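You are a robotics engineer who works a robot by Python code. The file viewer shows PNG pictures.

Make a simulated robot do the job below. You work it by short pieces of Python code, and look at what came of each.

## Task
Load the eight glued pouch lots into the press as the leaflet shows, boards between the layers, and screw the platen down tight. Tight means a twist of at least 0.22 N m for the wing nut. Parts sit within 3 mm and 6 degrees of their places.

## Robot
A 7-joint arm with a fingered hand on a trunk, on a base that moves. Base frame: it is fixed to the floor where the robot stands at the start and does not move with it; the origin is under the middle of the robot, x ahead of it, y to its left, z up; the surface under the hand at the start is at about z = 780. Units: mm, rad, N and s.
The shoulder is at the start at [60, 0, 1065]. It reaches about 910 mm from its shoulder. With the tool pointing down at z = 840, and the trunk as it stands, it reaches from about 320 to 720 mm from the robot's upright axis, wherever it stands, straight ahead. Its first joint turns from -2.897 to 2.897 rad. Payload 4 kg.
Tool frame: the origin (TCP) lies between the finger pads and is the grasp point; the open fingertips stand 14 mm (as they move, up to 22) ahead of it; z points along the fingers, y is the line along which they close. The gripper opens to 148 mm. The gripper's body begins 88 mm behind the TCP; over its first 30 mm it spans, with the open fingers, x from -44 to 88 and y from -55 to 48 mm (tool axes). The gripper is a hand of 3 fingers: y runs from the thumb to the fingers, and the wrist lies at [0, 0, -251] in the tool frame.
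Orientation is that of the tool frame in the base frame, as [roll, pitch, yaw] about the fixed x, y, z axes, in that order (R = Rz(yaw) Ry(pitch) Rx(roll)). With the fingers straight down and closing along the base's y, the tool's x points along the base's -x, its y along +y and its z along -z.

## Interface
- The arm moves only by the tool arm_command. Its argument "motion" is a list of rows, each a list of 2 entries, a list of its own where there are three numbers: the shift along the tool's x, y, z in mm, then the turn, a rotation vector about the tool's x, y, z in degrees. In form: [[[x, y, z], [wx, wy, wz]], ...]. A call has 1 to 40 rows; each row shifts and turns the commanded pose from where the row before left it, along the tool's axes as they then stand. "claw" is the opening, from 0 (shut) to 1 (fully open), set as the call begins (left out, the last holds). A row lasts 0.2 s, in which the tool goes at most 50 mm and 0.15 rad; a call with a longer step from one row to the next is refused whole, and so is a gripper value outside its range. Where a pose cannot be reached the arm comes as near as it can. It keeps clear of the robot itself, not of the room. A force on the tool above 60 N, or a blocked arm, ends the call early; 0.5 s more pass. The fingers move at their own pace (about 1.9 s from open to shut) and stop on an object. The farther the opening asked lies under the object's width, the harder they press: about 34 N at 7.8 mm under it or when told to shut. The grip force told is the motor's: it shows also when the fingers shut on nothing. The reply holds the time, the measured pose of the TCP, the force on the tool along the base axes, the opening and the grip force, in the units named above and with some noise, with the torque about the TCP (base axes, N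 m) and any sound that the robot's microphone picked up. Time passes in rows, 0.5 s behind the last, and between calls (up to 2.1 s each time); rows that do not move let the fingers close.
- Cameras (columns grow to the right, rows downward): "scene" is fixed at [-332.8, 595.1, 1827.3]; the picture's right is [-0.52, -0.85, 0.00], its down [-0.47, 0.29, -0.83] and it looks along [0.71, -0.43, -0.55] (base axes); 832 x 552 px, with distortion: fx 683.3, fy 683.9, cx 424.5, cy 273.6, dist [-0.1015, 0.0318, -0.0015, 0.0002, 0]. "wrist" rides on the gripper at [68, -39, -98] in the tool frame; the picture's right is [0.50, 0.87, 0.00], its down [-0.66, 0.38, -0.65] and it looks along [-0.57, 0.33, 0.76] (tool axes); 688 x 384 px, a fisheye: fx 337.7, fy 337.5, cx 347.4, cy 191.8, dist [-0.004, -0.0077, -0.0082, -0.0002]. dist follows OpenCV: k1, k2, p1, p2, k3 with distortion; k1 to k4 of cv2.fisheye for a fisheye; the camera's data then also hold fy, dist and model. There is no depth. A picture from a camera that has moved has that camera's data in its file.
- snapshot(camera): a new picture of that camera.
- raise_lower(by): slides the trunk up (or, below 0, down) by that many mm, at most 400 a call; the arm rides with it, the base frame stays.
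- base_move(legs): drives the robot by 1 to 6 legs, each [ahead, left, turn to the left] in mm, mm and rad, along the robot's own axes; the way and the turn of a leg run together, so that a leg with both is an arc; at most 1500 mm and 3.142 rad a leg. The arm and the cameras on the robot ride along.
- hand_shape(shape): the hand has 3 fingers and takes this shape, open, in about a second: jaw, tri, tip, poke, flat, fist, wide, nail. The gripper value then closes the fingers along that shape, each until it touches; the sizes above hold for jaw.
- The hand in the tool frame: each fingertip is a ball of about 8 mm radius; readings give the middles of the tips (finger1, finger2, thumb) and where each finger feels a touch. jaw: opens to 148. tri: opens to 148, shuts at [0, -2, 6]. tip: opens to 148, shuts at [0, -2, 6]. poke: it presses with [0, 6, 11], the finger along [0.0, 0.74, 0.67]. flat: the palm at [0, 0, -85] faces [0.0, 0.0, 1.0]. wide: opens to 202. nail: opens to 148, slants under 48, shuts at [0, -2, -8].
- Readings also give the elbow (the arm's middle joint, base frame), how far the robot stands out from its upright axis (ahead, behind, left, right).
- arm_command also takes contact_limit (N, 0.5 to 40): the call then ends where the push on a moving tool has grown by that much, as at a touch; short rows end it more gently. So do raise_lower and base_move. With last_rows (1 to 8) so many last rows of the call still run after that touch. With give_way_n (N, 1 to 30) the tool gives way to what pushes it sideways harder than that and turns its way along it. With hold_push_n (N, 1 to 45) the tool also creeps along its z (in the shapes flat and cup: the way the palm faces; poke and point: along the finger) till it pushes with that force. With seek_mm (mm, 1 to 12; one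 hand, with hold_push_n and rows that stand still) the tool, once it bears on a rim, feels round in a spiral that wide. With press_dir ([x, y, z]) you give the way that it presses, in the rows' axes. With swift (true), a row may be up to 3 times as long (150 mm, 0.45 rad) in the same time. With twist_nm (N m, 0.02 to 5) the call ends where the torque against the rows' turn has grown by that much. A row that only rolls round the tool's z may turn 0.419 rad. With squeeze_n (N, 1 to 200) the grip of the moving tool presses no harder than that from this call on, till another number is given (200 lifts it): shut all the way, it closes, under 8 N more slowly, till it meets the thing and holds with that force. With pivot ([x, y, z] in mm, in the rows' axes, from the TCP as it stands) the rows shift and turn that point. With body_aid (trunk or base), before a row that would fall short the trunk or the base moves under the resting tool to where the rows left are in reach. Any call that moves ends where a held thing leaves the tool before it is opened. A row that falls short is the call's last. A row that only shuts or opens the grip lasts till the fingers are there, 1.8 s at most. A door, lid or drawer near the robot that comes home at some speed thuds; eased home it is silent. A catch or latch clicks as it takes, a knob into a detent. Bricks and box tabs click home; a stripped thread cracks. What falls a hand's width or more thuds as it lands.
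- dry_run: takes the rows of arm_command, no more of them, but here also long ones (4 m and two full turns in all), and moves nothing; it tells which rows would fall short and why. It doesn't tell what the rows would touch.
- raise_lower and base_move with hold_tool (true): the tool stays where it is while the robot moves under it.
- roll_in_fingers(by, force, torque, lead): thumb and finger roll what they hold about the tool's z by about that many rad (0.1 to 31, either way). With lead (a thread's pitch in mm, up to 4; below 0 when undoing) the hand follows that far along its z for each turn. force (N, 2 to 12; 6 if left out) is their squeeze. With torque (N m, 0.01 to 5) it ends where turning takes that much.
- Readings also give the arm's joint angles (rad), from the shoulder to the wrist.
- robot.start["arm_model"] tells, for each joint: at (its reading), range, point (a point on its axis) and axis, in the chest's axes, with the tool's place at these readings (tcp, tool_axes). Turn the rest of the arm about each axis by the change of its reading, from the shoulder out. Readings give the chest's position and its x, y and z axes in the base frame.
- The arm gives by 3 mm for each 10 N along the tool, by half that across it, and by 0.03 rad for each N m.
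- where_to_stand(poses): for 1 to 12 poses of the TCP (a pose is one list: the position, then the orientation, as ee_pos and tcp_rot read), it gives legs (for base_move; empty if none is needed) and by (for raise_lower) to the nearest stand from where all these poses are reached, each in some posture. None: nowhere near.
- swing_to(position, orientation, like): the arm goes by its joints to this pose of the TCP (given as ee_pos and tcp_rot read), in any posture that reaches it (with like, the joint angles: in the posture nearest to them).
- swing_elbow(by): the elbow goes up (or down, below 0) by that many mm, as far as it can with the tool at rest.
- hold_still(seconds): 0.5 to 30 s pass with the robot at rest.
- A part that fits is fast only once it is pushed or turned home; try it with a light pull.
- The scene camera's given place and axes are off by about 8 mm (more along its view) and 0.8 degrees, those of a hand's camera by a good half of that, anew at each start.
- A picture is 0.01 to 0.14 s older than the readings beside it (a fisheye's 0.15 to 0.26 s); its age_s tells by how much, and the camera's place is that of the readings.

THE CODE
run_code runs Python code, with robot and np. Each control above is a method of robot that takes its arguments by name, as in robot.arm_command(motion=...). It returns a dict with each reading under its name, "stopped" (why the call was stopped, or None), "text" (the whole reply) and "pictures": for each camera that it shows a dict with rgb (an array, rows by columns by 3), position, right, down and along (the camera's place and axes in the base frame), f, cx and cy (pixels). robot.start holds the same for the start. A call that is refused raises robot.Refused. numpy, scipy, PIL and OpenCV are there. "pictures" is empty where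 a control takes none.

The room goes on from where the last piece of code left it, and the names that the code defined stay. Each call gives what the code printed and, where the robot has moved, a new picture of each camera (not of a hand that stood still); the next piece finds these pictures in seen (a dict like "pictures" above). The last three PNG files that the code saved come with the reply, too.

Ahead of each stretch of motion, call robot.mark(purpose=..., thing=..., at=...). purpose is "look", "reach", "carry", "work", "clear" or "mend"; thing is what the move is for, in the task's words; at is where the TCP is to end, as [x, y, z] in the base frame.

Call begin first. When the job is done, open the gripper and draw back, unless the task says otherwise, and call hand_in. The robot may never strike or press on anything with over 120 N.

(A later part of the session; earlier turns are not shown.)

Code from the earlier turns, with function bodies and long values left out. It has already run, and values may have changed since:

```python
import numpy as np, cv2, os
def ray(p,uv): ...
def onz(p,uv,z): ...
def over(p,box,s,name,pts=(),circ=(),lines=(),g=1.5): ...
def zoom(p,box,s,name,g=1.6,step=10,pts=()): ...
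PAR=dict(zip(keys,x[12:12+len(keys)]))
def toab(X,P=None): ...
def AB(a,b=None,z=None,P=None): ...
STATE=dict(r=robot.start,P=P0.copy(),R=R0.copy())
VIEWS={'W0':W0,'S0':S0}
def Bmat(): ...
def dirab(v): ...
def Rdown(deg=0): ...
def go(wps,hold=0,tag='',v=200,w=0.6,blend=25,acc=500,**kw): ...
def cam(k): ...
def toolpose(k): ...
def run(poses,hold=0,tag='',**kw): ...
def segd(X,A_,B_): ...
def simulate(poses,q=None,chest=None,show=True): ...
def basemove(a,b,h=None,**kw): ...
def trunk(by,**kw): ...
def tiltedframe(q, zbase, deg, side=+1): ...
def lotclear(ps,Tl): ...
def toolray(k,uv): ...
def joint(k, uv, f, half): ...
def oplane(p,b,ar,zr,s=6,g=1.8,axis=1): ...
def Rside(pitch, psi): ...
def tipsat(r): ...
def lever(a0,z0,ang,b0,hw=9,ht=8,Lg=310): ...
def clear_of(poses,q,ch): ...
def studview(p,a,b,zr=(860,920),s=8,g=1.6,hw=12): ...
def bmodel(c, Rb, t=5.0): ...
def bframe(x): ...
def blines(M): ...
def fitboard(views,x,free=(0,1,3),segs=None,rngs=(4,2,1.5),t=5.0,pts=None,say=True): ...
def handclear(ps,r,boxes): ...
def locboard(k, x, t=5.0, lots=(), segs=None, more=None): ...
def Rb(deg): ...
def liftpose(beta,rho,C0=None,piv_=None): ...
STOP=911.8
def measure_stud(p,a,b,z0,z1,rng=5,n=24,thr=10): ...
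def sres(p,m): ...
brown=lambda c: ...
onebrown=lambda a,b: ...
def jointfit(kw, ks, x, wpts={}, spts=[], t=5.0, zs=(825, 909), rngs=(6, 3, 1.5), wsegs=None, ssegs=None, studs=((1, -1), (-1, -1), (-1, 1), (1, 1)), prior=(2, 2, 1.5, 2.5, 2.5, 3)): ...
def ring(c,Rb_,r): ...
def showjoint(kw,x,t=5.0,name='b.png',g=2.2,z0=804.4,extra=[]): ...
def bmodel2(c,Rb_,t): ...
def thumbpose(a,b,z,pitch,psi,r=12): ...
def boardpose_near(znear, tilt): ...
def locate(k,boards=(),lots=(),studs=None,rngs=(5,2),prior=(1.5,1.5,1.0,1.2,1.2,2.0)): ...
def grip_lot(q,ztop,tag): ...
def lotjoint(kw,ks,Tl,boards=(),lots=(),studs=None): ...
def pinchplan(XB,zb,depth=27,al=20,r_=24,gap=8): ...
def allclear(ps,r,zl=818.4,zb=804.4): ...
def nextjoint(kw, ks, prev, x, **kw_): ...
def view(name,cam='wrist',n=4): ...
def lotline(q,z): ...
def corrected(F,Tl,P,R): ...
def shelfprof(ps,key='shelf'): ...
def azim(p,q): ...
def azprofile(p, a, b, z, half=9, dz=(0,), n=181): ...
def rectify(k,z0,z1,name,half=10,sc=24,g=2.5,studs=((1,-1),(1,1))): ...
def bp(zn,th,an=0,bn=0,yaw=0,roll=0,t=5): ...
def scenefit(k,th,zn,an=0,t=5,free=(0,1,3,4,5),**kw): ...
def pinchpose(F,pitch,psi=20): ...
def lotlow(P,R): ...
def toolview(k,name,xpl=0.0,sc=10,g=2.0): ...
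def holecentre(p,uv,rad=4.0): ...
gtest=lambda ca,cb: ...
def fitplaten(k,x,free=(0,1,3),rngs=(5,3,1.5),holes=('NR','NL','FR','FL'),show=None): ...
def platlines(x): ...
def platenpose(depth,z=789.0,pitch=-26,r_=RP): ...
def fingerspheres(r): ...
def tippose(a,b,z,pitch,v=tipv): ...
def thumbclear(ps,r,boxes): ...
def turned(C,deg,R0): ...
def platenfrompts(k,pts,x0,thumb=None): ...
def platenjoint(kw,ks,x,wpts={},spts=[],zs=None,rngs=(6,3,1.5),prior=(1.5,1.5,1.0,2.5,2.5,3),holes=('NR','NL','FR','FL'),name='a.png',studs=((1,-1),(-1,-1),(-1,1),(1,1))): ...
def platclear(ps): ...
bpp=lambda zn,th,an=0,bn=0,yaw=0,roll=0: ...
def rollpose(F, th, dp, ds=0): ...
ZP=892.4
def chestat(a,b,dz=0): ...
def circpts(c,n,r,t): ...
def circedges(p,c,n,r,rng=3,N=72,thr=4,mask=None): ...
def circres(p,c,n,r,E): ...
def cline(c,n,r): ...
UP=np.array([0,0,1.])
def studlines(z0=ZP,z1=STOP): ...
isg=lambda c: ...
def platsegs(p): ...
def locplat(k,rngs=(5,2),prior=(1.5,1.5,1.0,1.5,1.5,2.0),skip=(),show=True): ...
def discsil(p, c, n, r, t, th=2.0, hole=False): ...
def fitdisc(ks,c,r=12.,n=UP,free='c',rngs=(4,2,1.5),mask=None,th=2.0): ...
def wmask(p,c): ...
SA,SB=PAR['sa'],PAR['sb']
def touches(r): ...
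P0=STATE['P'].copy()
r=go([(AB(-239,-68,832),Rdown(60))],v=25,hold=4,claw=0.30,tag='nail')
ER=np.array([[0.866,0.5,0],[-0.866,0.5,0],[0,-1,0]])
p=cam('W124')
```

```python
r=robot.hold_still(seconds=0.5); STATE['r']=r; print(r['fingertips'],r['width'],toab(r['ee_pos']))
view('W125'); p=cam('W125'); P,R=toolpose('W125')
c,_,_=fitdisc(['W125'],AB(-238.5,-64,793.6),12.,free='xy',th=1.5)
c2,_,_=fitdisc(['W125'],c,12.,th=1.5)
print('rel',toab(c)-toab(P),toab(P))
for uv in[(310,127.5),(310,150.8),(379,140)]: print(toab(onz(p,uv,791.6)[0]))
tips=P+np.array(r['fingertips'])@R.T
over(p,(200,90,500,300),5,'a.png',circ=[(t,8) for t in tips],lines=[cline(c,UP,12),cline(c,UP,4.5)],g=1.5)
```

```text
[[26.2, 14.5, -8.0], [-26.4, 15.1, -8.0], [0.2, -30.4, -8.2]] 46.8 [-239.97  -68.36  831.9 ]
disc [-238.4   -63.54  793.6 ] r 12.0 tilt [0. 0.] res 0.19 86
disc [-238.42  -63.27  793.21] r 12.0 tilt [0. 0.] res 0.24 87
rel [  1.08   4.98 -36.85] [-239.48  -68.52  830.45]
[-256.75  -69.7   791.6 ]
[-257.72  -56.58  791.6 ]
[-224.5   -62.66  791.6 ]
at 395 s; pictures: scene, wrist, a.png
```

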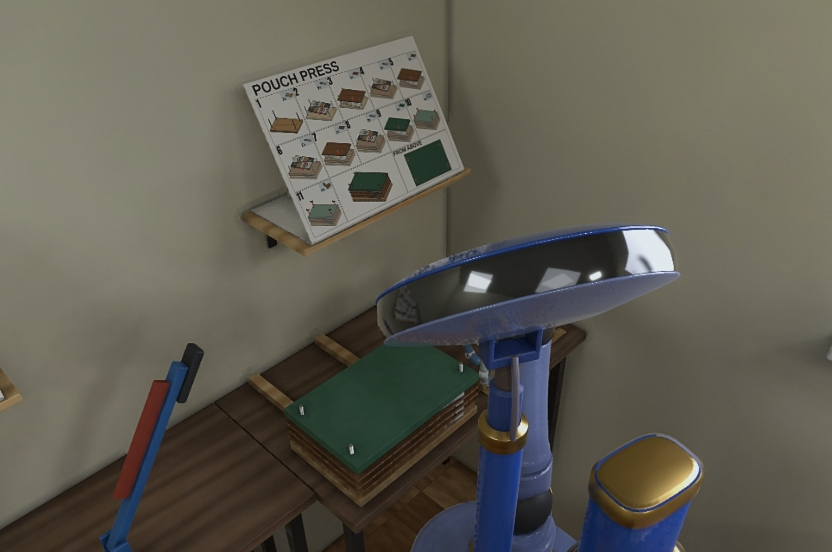

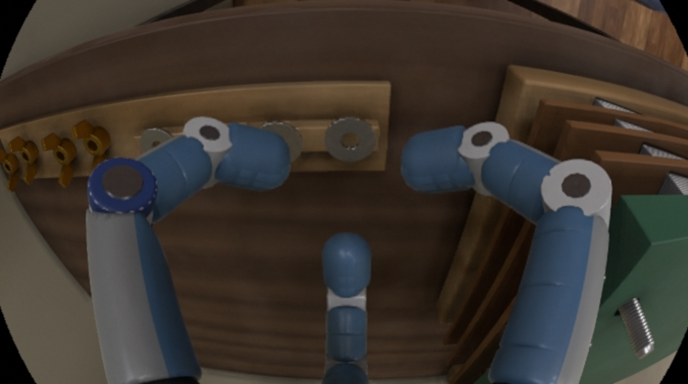

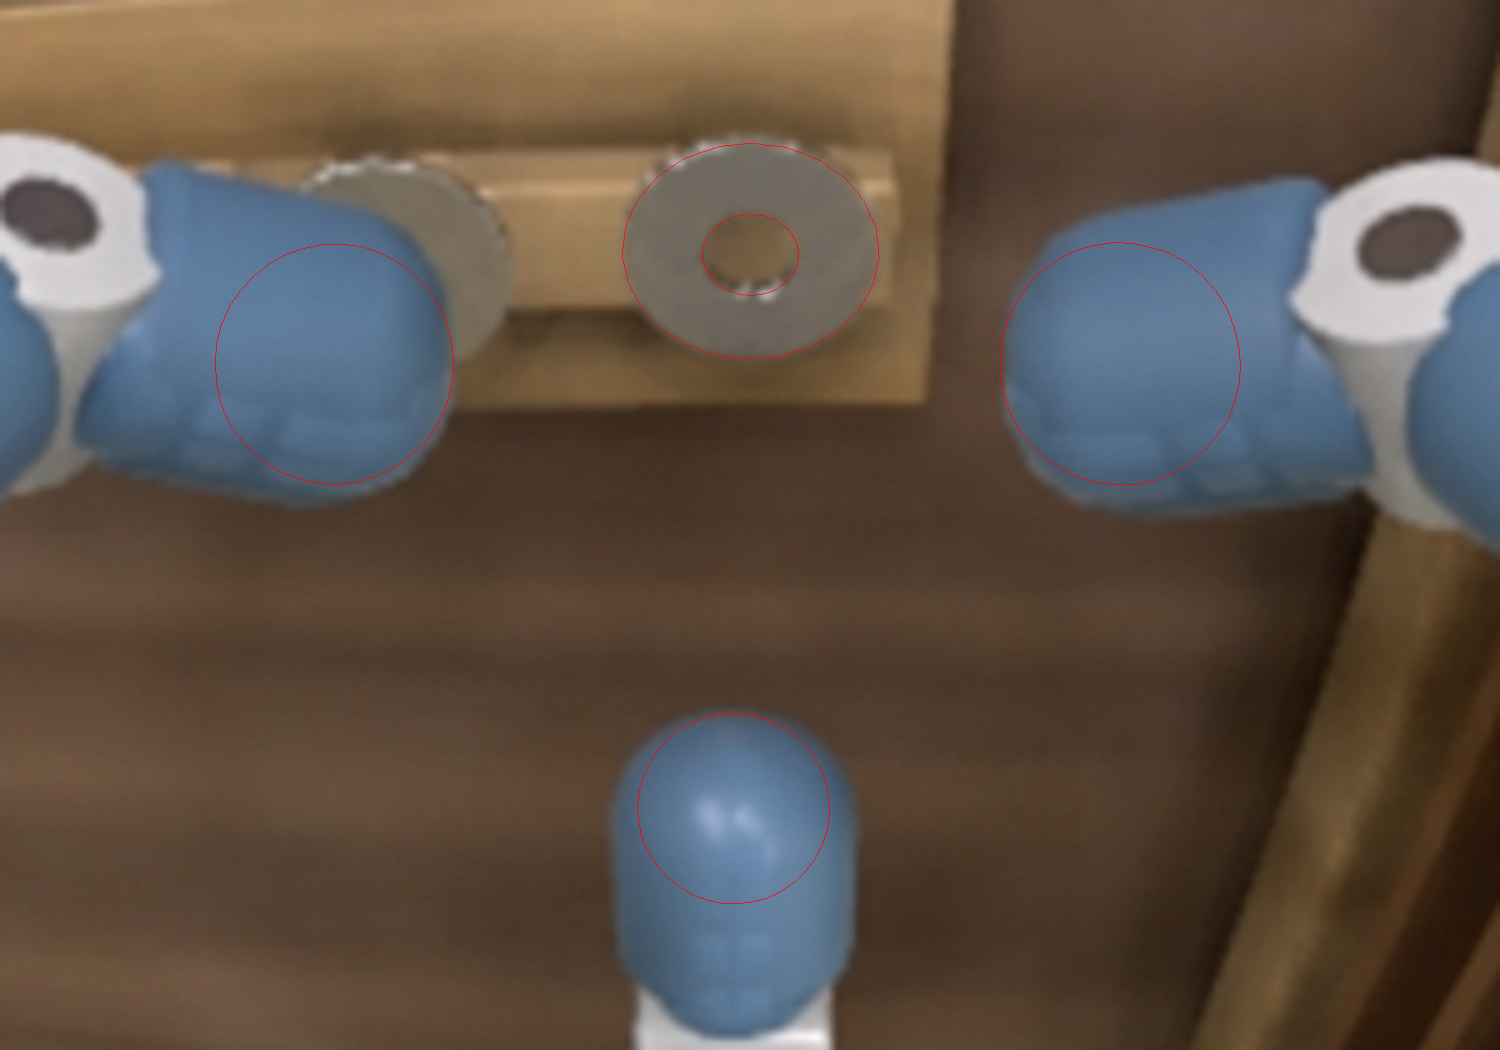

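```python
def ontool(k,uv,axis,val):
    p=cam(k); P,R=toolpose(k); o=(p['position']-P)@R; d=ray(p,uv)[0]@R; return o+d*(val-o[axis])/d[axis]
for x_ in(9,10,11,12):
    print(x_,'jaw mid',ontool('W119',(533,187),0,x_).round(1),'dist',ontool('W119',(461.5,132.5),0,x_-1.5).round(1),'| nail mid',ontool('W125',(576,187),0,x_).round(1),'dist',ontool('W125',(482,138.5),0,x_-1.5).round(1))
```

```text
9 jaw mid [  9.  159.9  84.5] dist [  7.5  86.6 101.1] | nail mid [  9.  340.2 193.4] dist [  7.5 114.9 117.3]
10 jaw mid [ 10.  156.6  81.5] dist [ 8.5 84.6 97.9] | nail mid [ 10.  334.  188.6] dist [  8.5 112.4 113.9]
11 jaw mid [ 11.  153.4  78.6] dist [ 9.5 82.6 94.7] | nail mid [ 11.  327.8 183.8] dist [  9.5 110.  110.5]
12 jaw mid [ 12.  150.1  75.6] dist [10.5 80.7 91.6] | nail mid [ 12.  321.6 179.1] dist [ 10.5 107.5 107.1]
at 395 s; pictures: none, as the robot has not moved
```

```python
for x_ in(9,11):
    print(x_,'jaw mid',ontool('W119',(153,181),0,x_).round(1),'dist',ontool('W119',(246.5,148),0,x_-1.5).round(1),'| nail mid',ontool('W125',(122,181),0,x_).round(1),'dist',ontool('W125',(209,132),0,x_-1.5).round(1))
```

```text
9 jaw mid [  9.  -56.3 -43.1] dist [  7.5 -38.4 -15. ] | nail mid [  9.  -63.  -47.1] dist [  7.5 -50.9 -15.2]
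11 jaw mid [ 11.  -55.7 -44.8] dist [  9.5 -38.4 -17.6] | nail mid [ 11.  -62.2 -48.7] dist [  9.5 -50.5 -17.8]
at 395 s; pictures: none, as the robot has not moved
```

```python
robot.mark(purpose='mend',thing='first washer',at=[float(v) for v in AB(-238.3,-69,789)])
cur=toab(STATE['P']); off=cur-toab(P); print('cmd minus seen',off)
tgt=np.array([-238.2,-63.15-6.0,788.8])+off*[1,1,0.6]; print(tgt)
r=go([(AB(tgt[0],tgt[1],tgt[2]+20),Rdown(60)),(AB(*tgt),Rdown(60))],v=60,hold=3,contact_limit=3,tag='down')
view('W126'); p=cam('W126'); P,R=toolpose('W126')
c,_,_=fitdisc(['W126'],AB(-238.4,-63.5,793.6),12.,th=1.5); print('rel',toab(c)-toab(P),toab(P))
over(p,(230,110,470,290),6,'a.png',lines=[cline(c,UP,12),cline(c,UP,4.5)],g=1.6)
```

```text
cmd minus seen [0.48 0.52 1.55]
[-237.72  -68.63  789.73]
down t 397.9 stop None | abz [-236.75  -68.41  790.  ] err [-0.04  1.    0.27] [ 0.25 -0.07 -0.26] | F [-0.4, 0.2, 0.4] T [-0.05, -0.01, -0.01] | w 46.9 0.1
    tips [[26.2, 14.5, -8.0], [-26.4, 15.1, -8.0], [0.2, -30.4, -8.2]] ['mean force: [-0.01, 0.17, -0.17]']
disc [-239.11  -62.41  792.92] r 12.0 tilt [0. 0.] res 0.22 83
rel [-0.76  6.2   4.37] [-238.36  -68.61  788.55]
at 398 s; pictures: scene, wrist, a.png
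```

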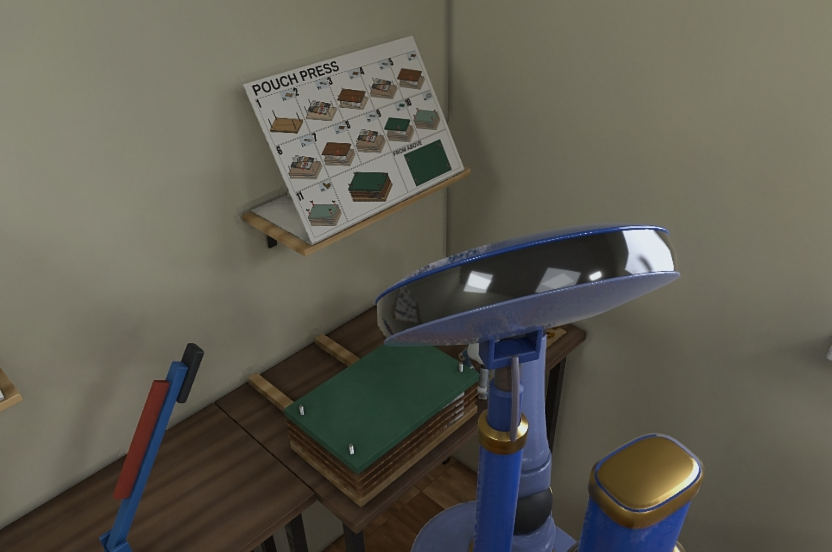

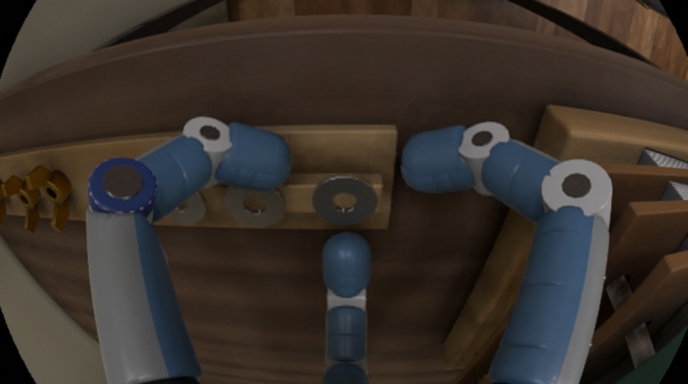

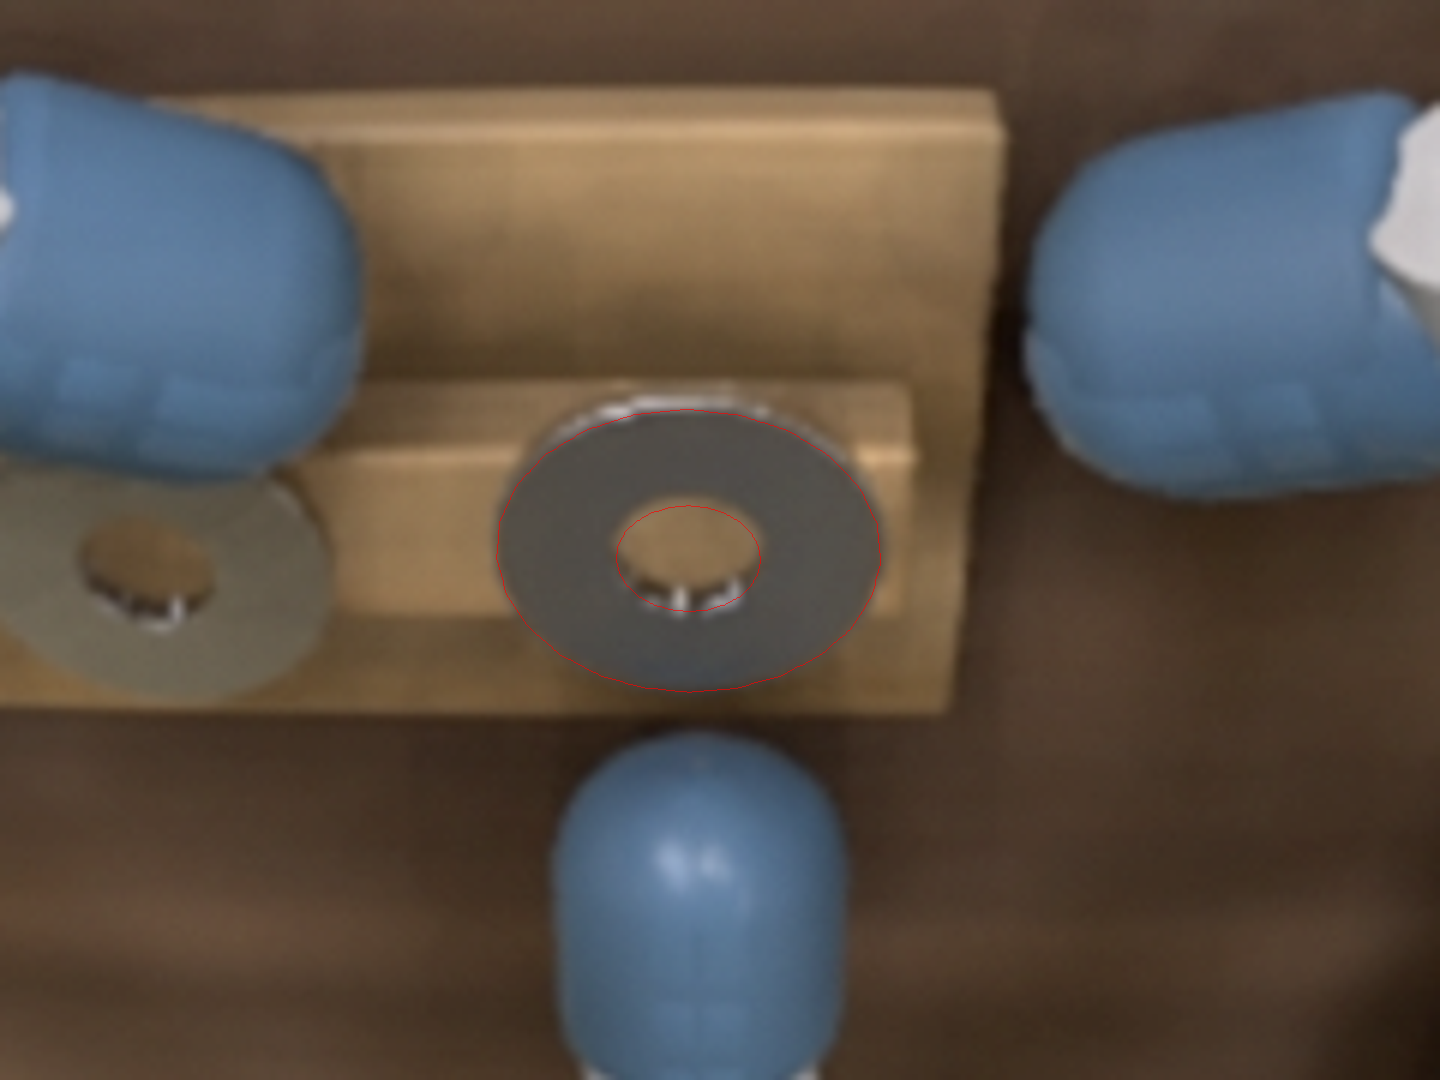

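```python
P0=STATE['P'].copy()
r=run([(P0+dirab([-0.4,-1.7,0]),STATE['R']),(P0+dirab([-0.7,-3.3,0]),STATE['R'])],hold=7,claw=0.0,squeeze_n=5,tag='close')
view('W127'); p=cam('W127'); zoom(p,(270,120,430,260),8,'a.png',g=1.8)
```

```text
close t 400.1 stop None | abz [-237.11  -71.2   790.  ] err [0.36 1.45 0.27] [ 0.25 -0.07 -0.15] | F [2.1, 0.6, 2.3] T [0.0, 0.02, 0.03] | w 17.5 4.8
    tips [[11.3, 6.3, -9.1], [-16.1, 8.6, -7.5], [1.6, -17.2, -8.9]] ['mean force: [0.77, 0.16, 0.94]', 'touch: [[5.7, 5.6, -3.1], [-12.7, 6.1, -2.1], [-1.0, -10.9, -4.7]]']
at 400 s; pictures: scene, wrist, a.png
```

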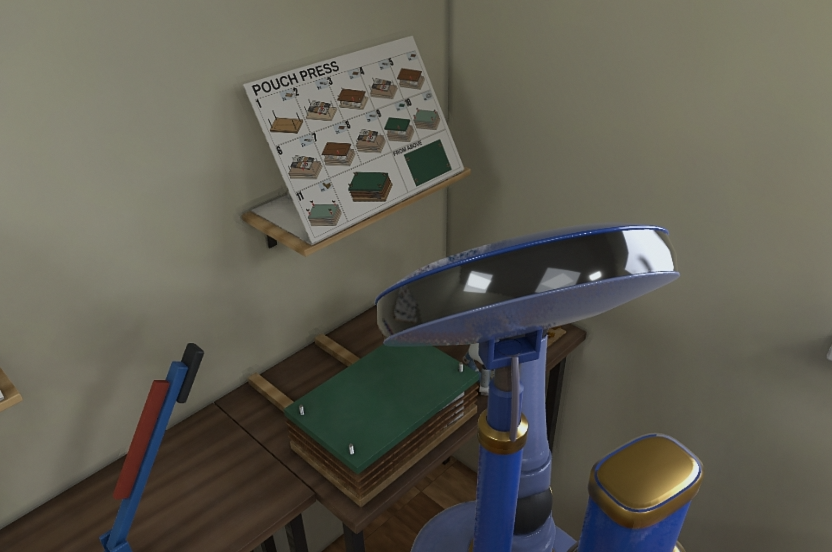

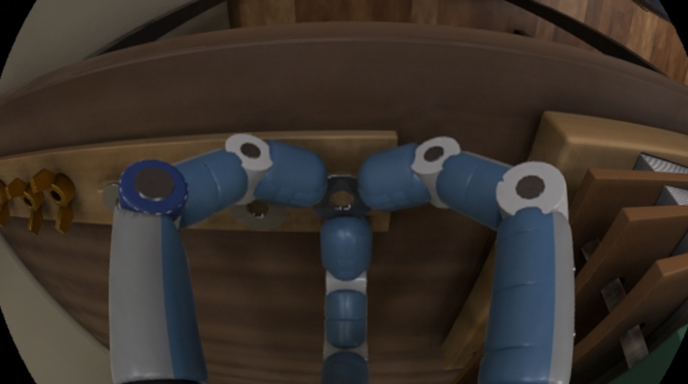

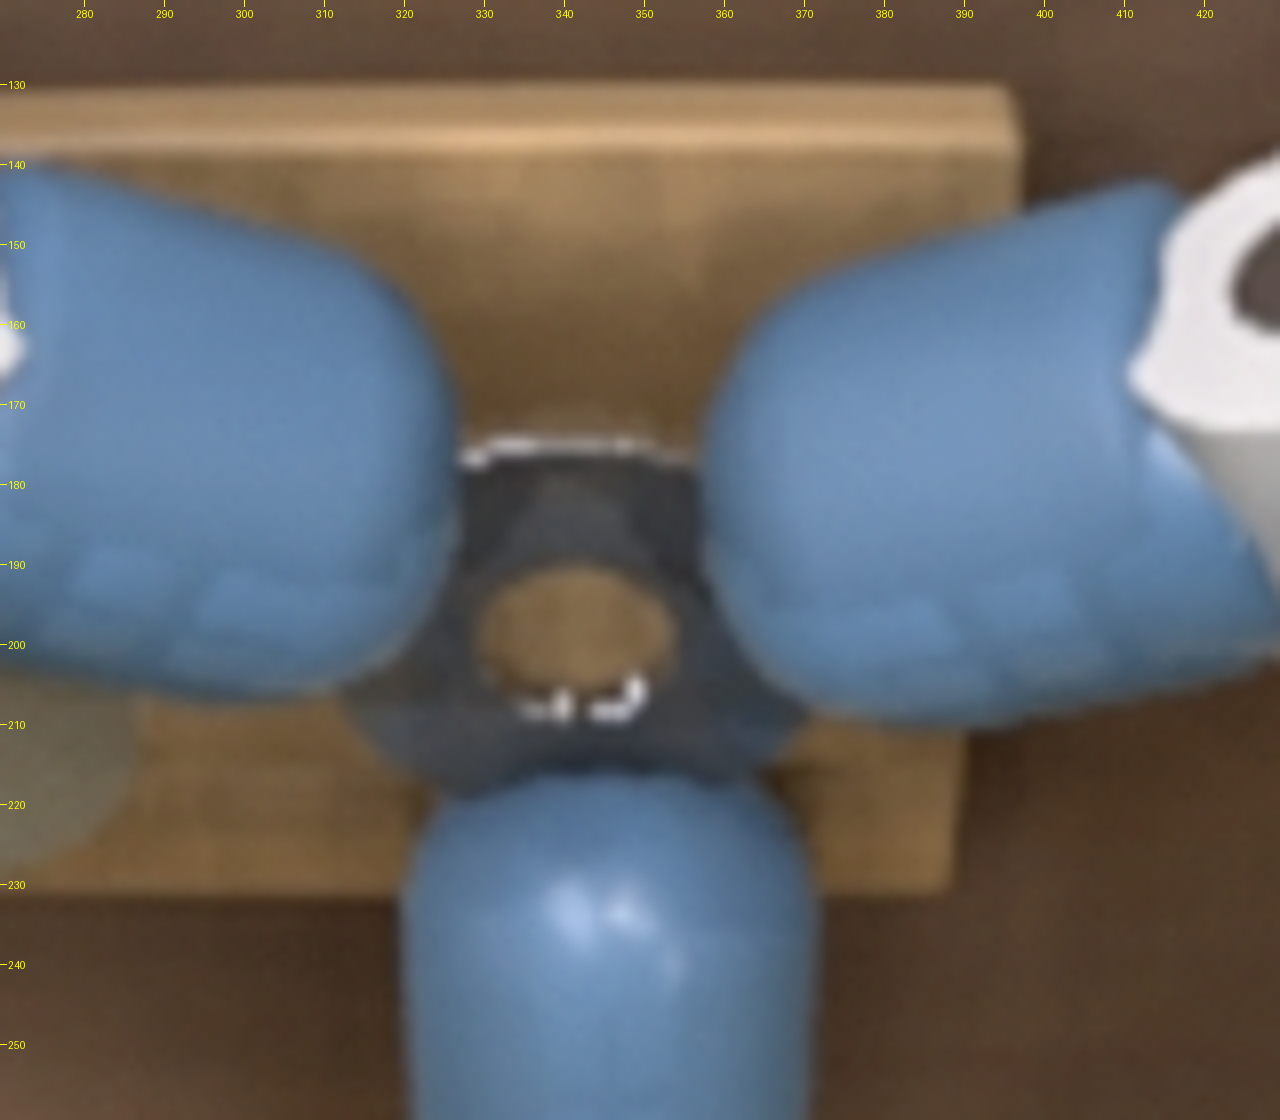

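```python
robot.mark(purpose='carry',thing='first washer',at=[float(v) for v in AB(-SA,-SB-3,897)])
P0=STATE['P'].copy()
r=run([(P0+[0,0,h],STATE['R']) for h in(1,2,3.5,5,7,10,15,22,28)],hold=2,tag='lift')
view('W128'); p=cam('W128'); zoom(p,(270,120,430,260),8,'a.png',g=1.8)
```

```text
lift t 402.4 stop None | abz [-237.49  -71.72  817.8 ] err [-0.04  0.95  0.07] [ 0.2  -0.05 -0.15] | F [0.9, -0.7, 0.3] T [0.02, -0.02, -0.01] | w 15.8 3.8
    tips [[11.4, 7.1, -8.9], [-13.4, 8.5, -8.7], [-0.2, -16.6, -7.9]] ['mean force: [-0.37, 0.32, -0.18]', 'touch: [[5.9, 4.6, -3.2], [-11.6, 5.6, -3.1], [-0.9, -11.5, -1.9]]']
at 402 s; pictures: scene, wrist, a.png
```

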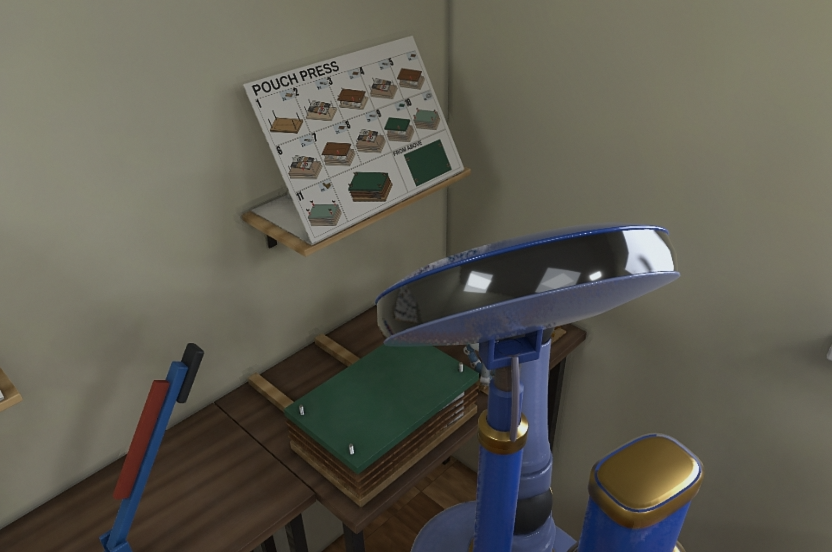

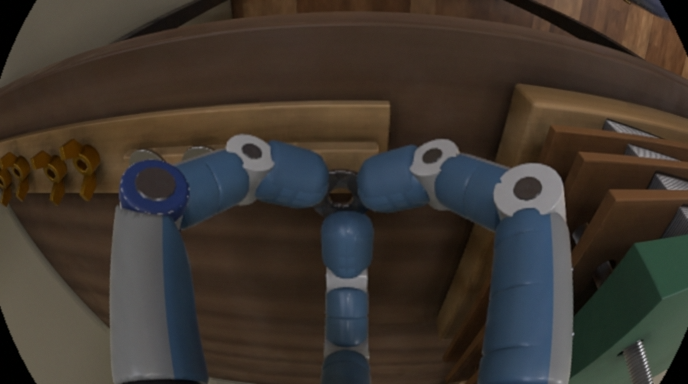

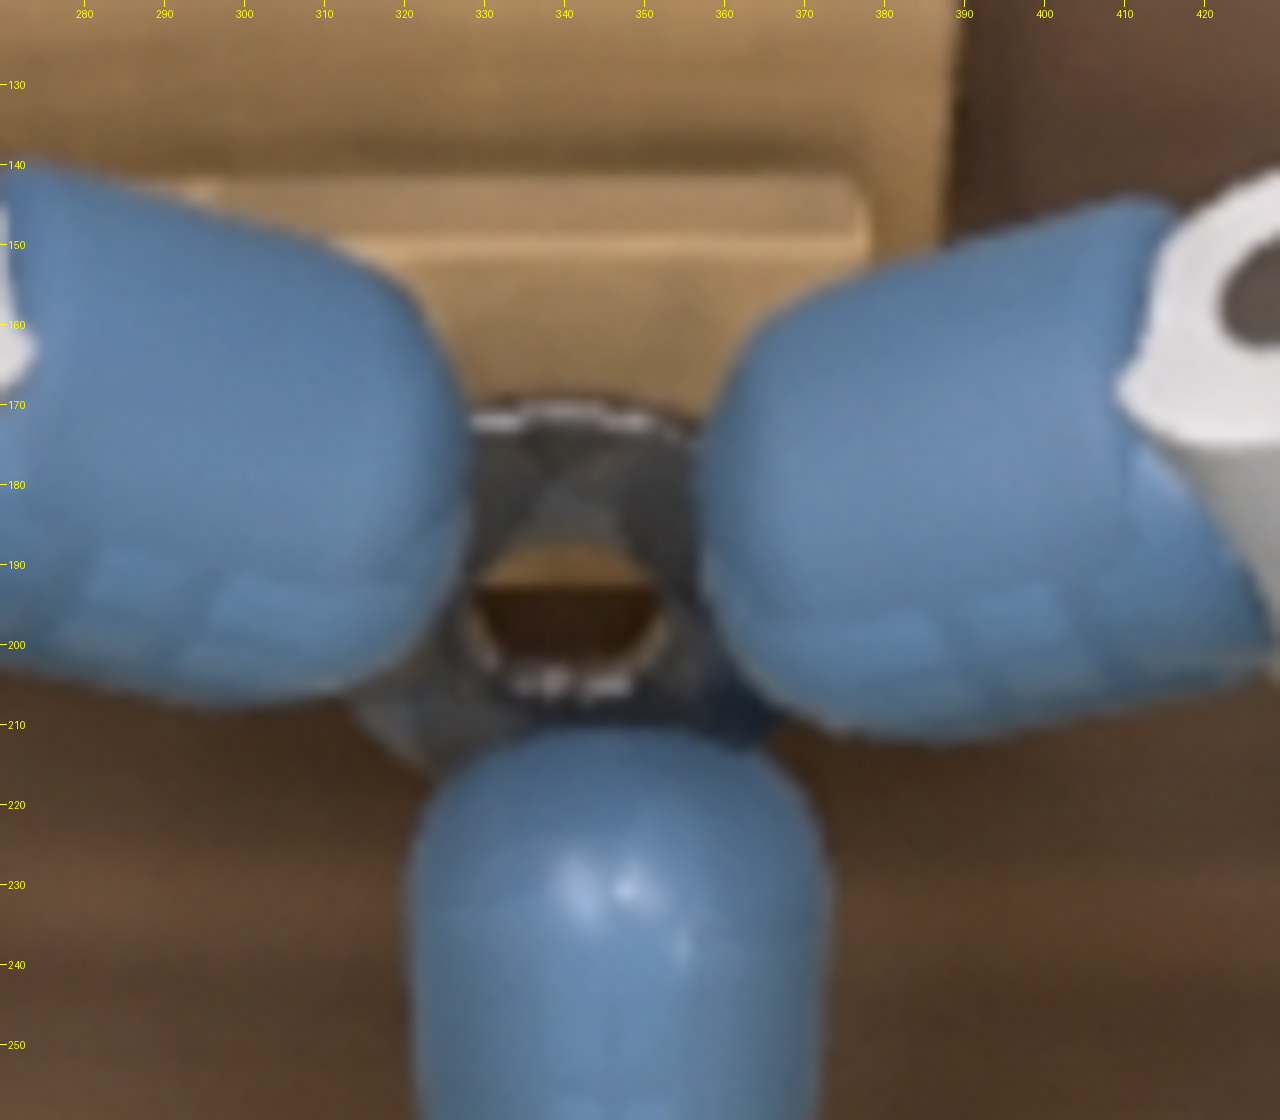

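```python
wt=ontool('W128',(340.5,196.8),2,-3.3); print(wt, Bmat().T@Rdown(60)@wt)
a0=toab(STATE['P']); Pw=lambda a,b,z,R=Rdown(60):AB(a,b,z)-(R@wt)*[1,1,0]
r=go([(AB(a0[0]-2,a0[1],900),None),(AB(a0[0]+15,-73,940),None),(Pw(-SA,-SB,940),None),(Pw(-SA,-SB,930),None)],v=140,blend=18,hold=3,tag='over')
view('W129'); p=cam('W129'); zoom(p,(290,110,400,230),9,'a.png',g=1.6)
```

```text
[-4.65  0.25 -3.3 ] [-2.11  4.15  3.3 ]
over t 404.9 stop None | abz [-142.35  -74.38  929.9 ] err [-0.89  2.13 -0.1 ] [ 0.21  0.   -0.26] | F [-0.4, 0.1, -0.2] T [-0.02, -0.03, 0.03] | w 13.5 3.4
    tips [[10.9, 5.4, -8.1], [-12.7, 7.0, -8.1], [-0.2, -16.6, -7.9]] ['mean force: [0.01, 0.33, -0.72]', 'touch: [[5.6, 5.1, -2.1], [-11.4, 6.0, -1.8], [-1.6, -12.5, -2.5]]']
at 405 s; pictures: scene, wrist, a.png
```

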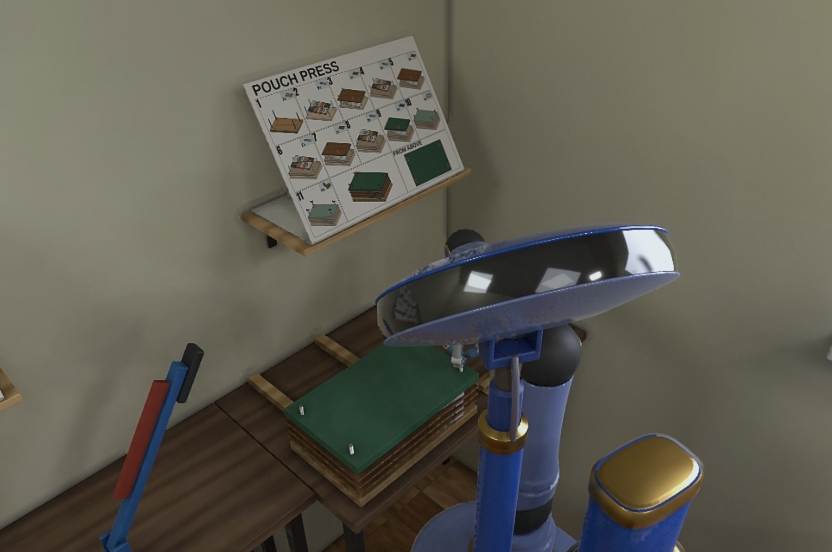

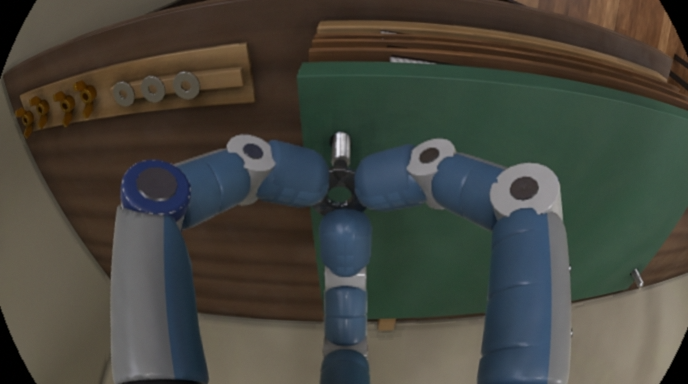

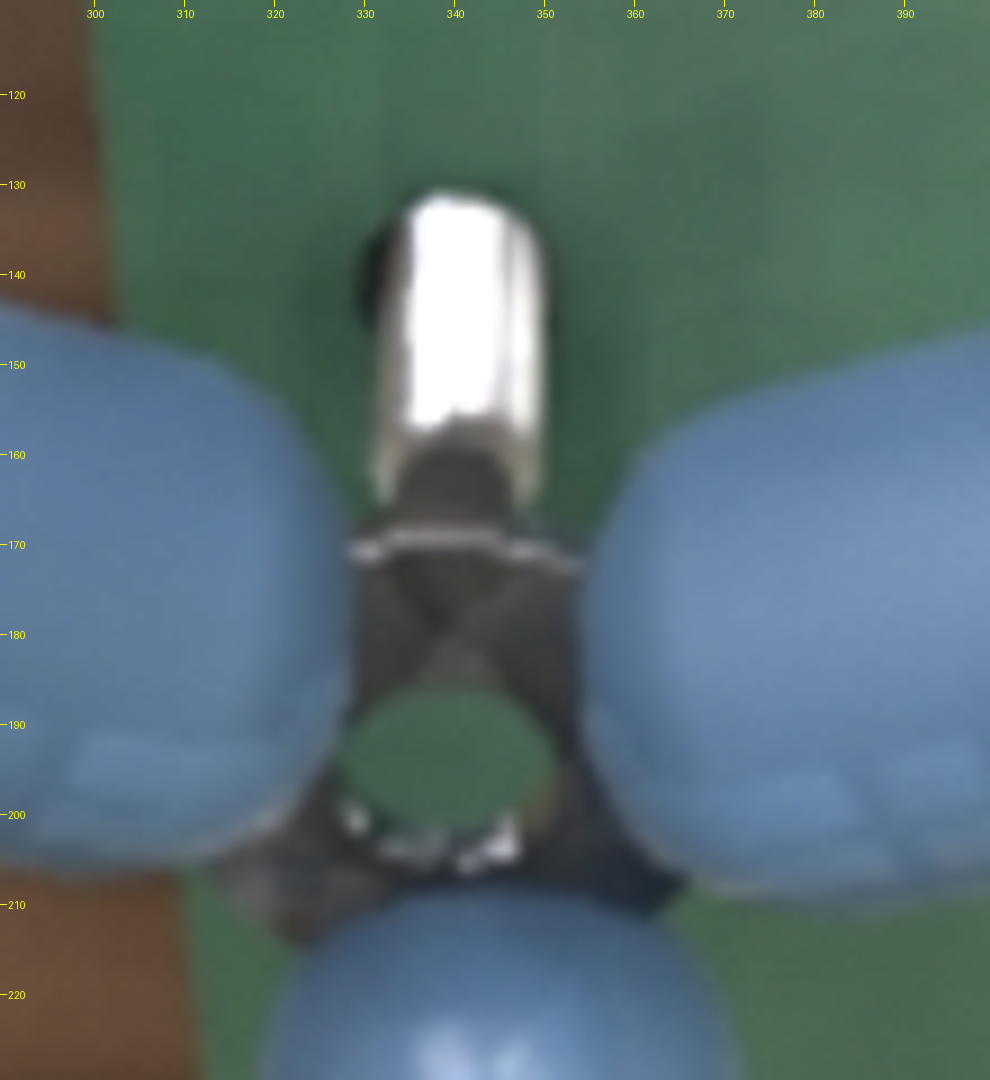

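```python
P,R=locplat('W129',skip=((-1,-1),)); p=cam('W129')
St=onz(p,(340.2,164.5),STOP)[0]; print('stud top',toab(St))
for z_ in(-2.5,-1.5,-0.5):
    W=P+R@ontool('W129',(339.5,193.8),2,z_); print(z_,'washer mid',toab(W),'stud-washer',toab(St)-toab(W))
Wm=P+R@ontool('W129',(339.5,193.8),2,-1.5)
S0=AB(-SA,-SB,STOP)
over(p,(290,110,400,230),9,'a.png',lines=[cline(S0,UP,3.1),cline(S0-[0,0,2.5],UP,4),cline(S0-[0,0,STOP-ZP],UP,4),cline(Wm+[0,0,1],UP,4.5),cline(Wm-[0,0,1],UP,4.5),cline(Wm+[0,0,1],UP,12)],g=1.6)
```

```text
W129 [('uNR', 'uNL', 65, np.float64(0.02)), ('cNR', 'cNL', 26, np.float64(-0.0)), ('cFR', 'cFL', 38, np.float64(0.0)), ('cNR', 'cFR', 13, np.float64(0.24))] 8 0.8756542764762936 D [ 0.55 -1.96  2.27 -4.41 11.53 -0.52] tool [-146.63  -75.51  931.58] vs cmd [-1.99 -1.41  1.58] [ 0.05  0.54 -0.22]
stud top [-149.53  -69.51  911.8 ]
-2.5 washer mid [-149.14  -72.13  934.04] stud-washer [ -0.39   2.62 -22.24]
-1.5 washer mid [-149.19  -71.26  933.03] stud-washer [ -0.34   1.75 -21.23]
-0.5 washer mid [-149.24  -70.39  932.02] stud-washer [ -0.29   0.88 -20.22]
at 405 s; pictures: a.png
```

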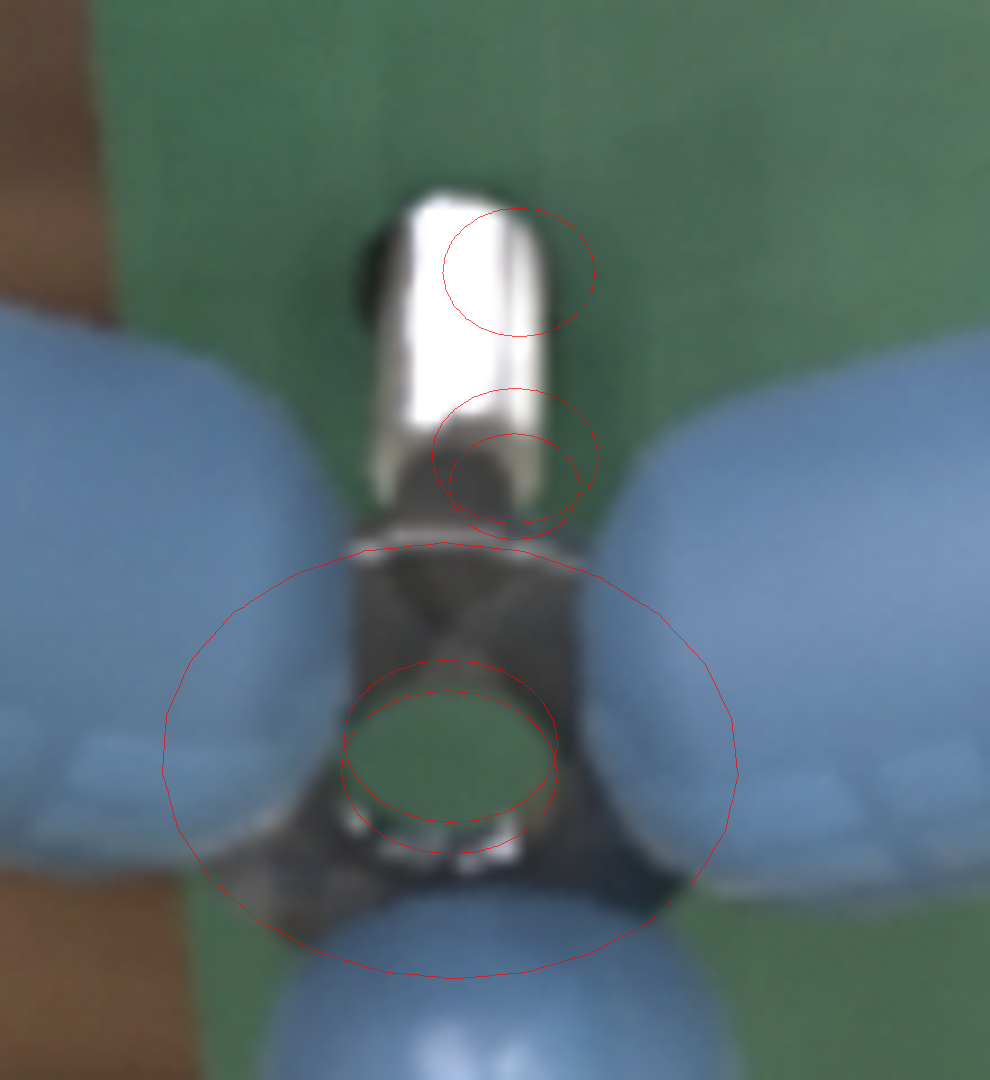

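```python
P0=STATE['P'].copy(); P1=P0+dirab([-0.4,1.0,0]); P1[2]=914
r=go([(P1+[0,0,6],None),(P1,None)],v=40,hold=3,contact_limit=1.5,tag='near')
view('W130'); p=cam('W130'); zoom(p,(300,130,390,230),10,'a.png',g=1.8)
```

```text
near t 406.4 stop None | abz [-144.79  -72.67  914.5 ] err [0.34 0.35 0.5 ] [ 0.32 -0.03 -0.26] | F [-0.6, -1.0, -0.5] T [0.03, 0.03, 0.0] | w 13.5 3.4
    tips [[10.9, 5.4, -8.1], [-12.7, 7.0, -8.1], [-0.2, -16.6, -7.9]] ['mean force: [0.26, -0.24, -0.17]', 'touch: [[5.6, 4.2, -2.2], [-10.7, 6.3, -1.3], [-1.5, -11.9, -2.6]]']
at 406 s; pictures: scene, wrist, a.png
```

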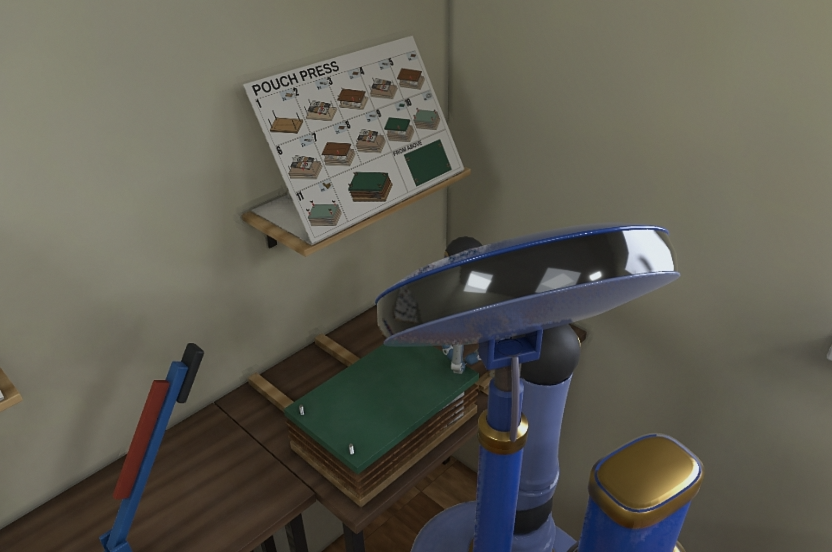

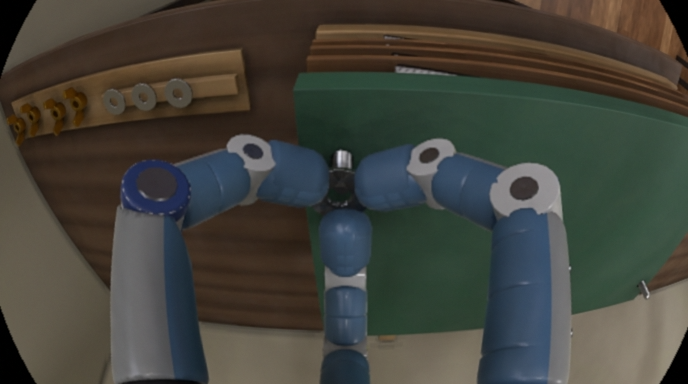

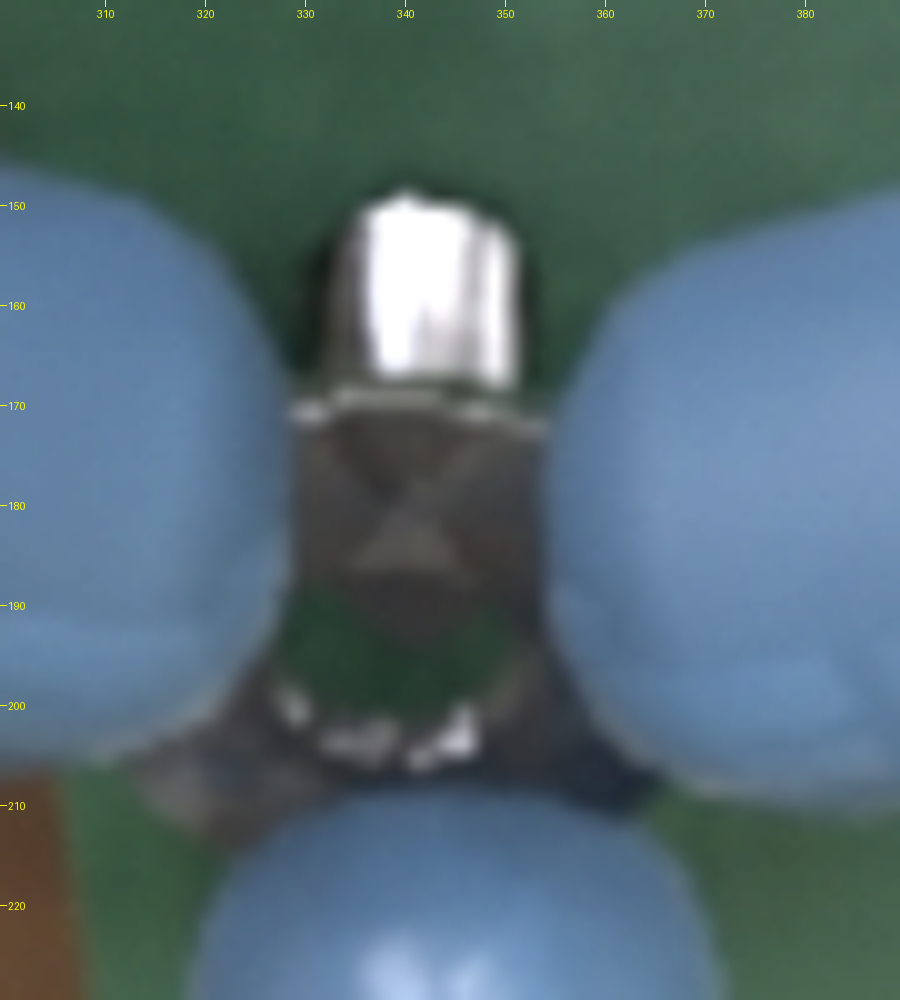

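```python
P0=STATE['P'].copy(); P1=P0+dirab([0.5,0.2,0]); P1[2]=894.5
r=run([(np.r_[P1[:2],z_],STATE['R']) for z_ in(912,910,908,905,901,897,894.5)],hold=2,contact_limit=2.0,tag='down')
view('W131'); p=cam('W131'); zoom(p,(290,130,400,250),9,'a.png',g=1.8)
```

```text
down t 408.4 stop None | abz [-143.82  -73.55  895.9 ] err [-0.82  0.52  1.4 ] [ 0.21  0.   -0.26] | F [-0.7, 0.3, -0.5] T [0.0, -0.03, -0.03] | w 13.5 3.0
    tips [[10.9, 5.4, -8.1], [-12.7, 7.0, -8.1], [-0.2, -16.6, -7.9]] ['mean force: [-0.02, -0.17, -0.09]', 'touch: [[6.3, 5.0, -2.2], [-11.5, 5.4, -2.1], [-0.1, -12.2, -1.5]]']
at 408 s; pictures: scene, wrist, a.png
```

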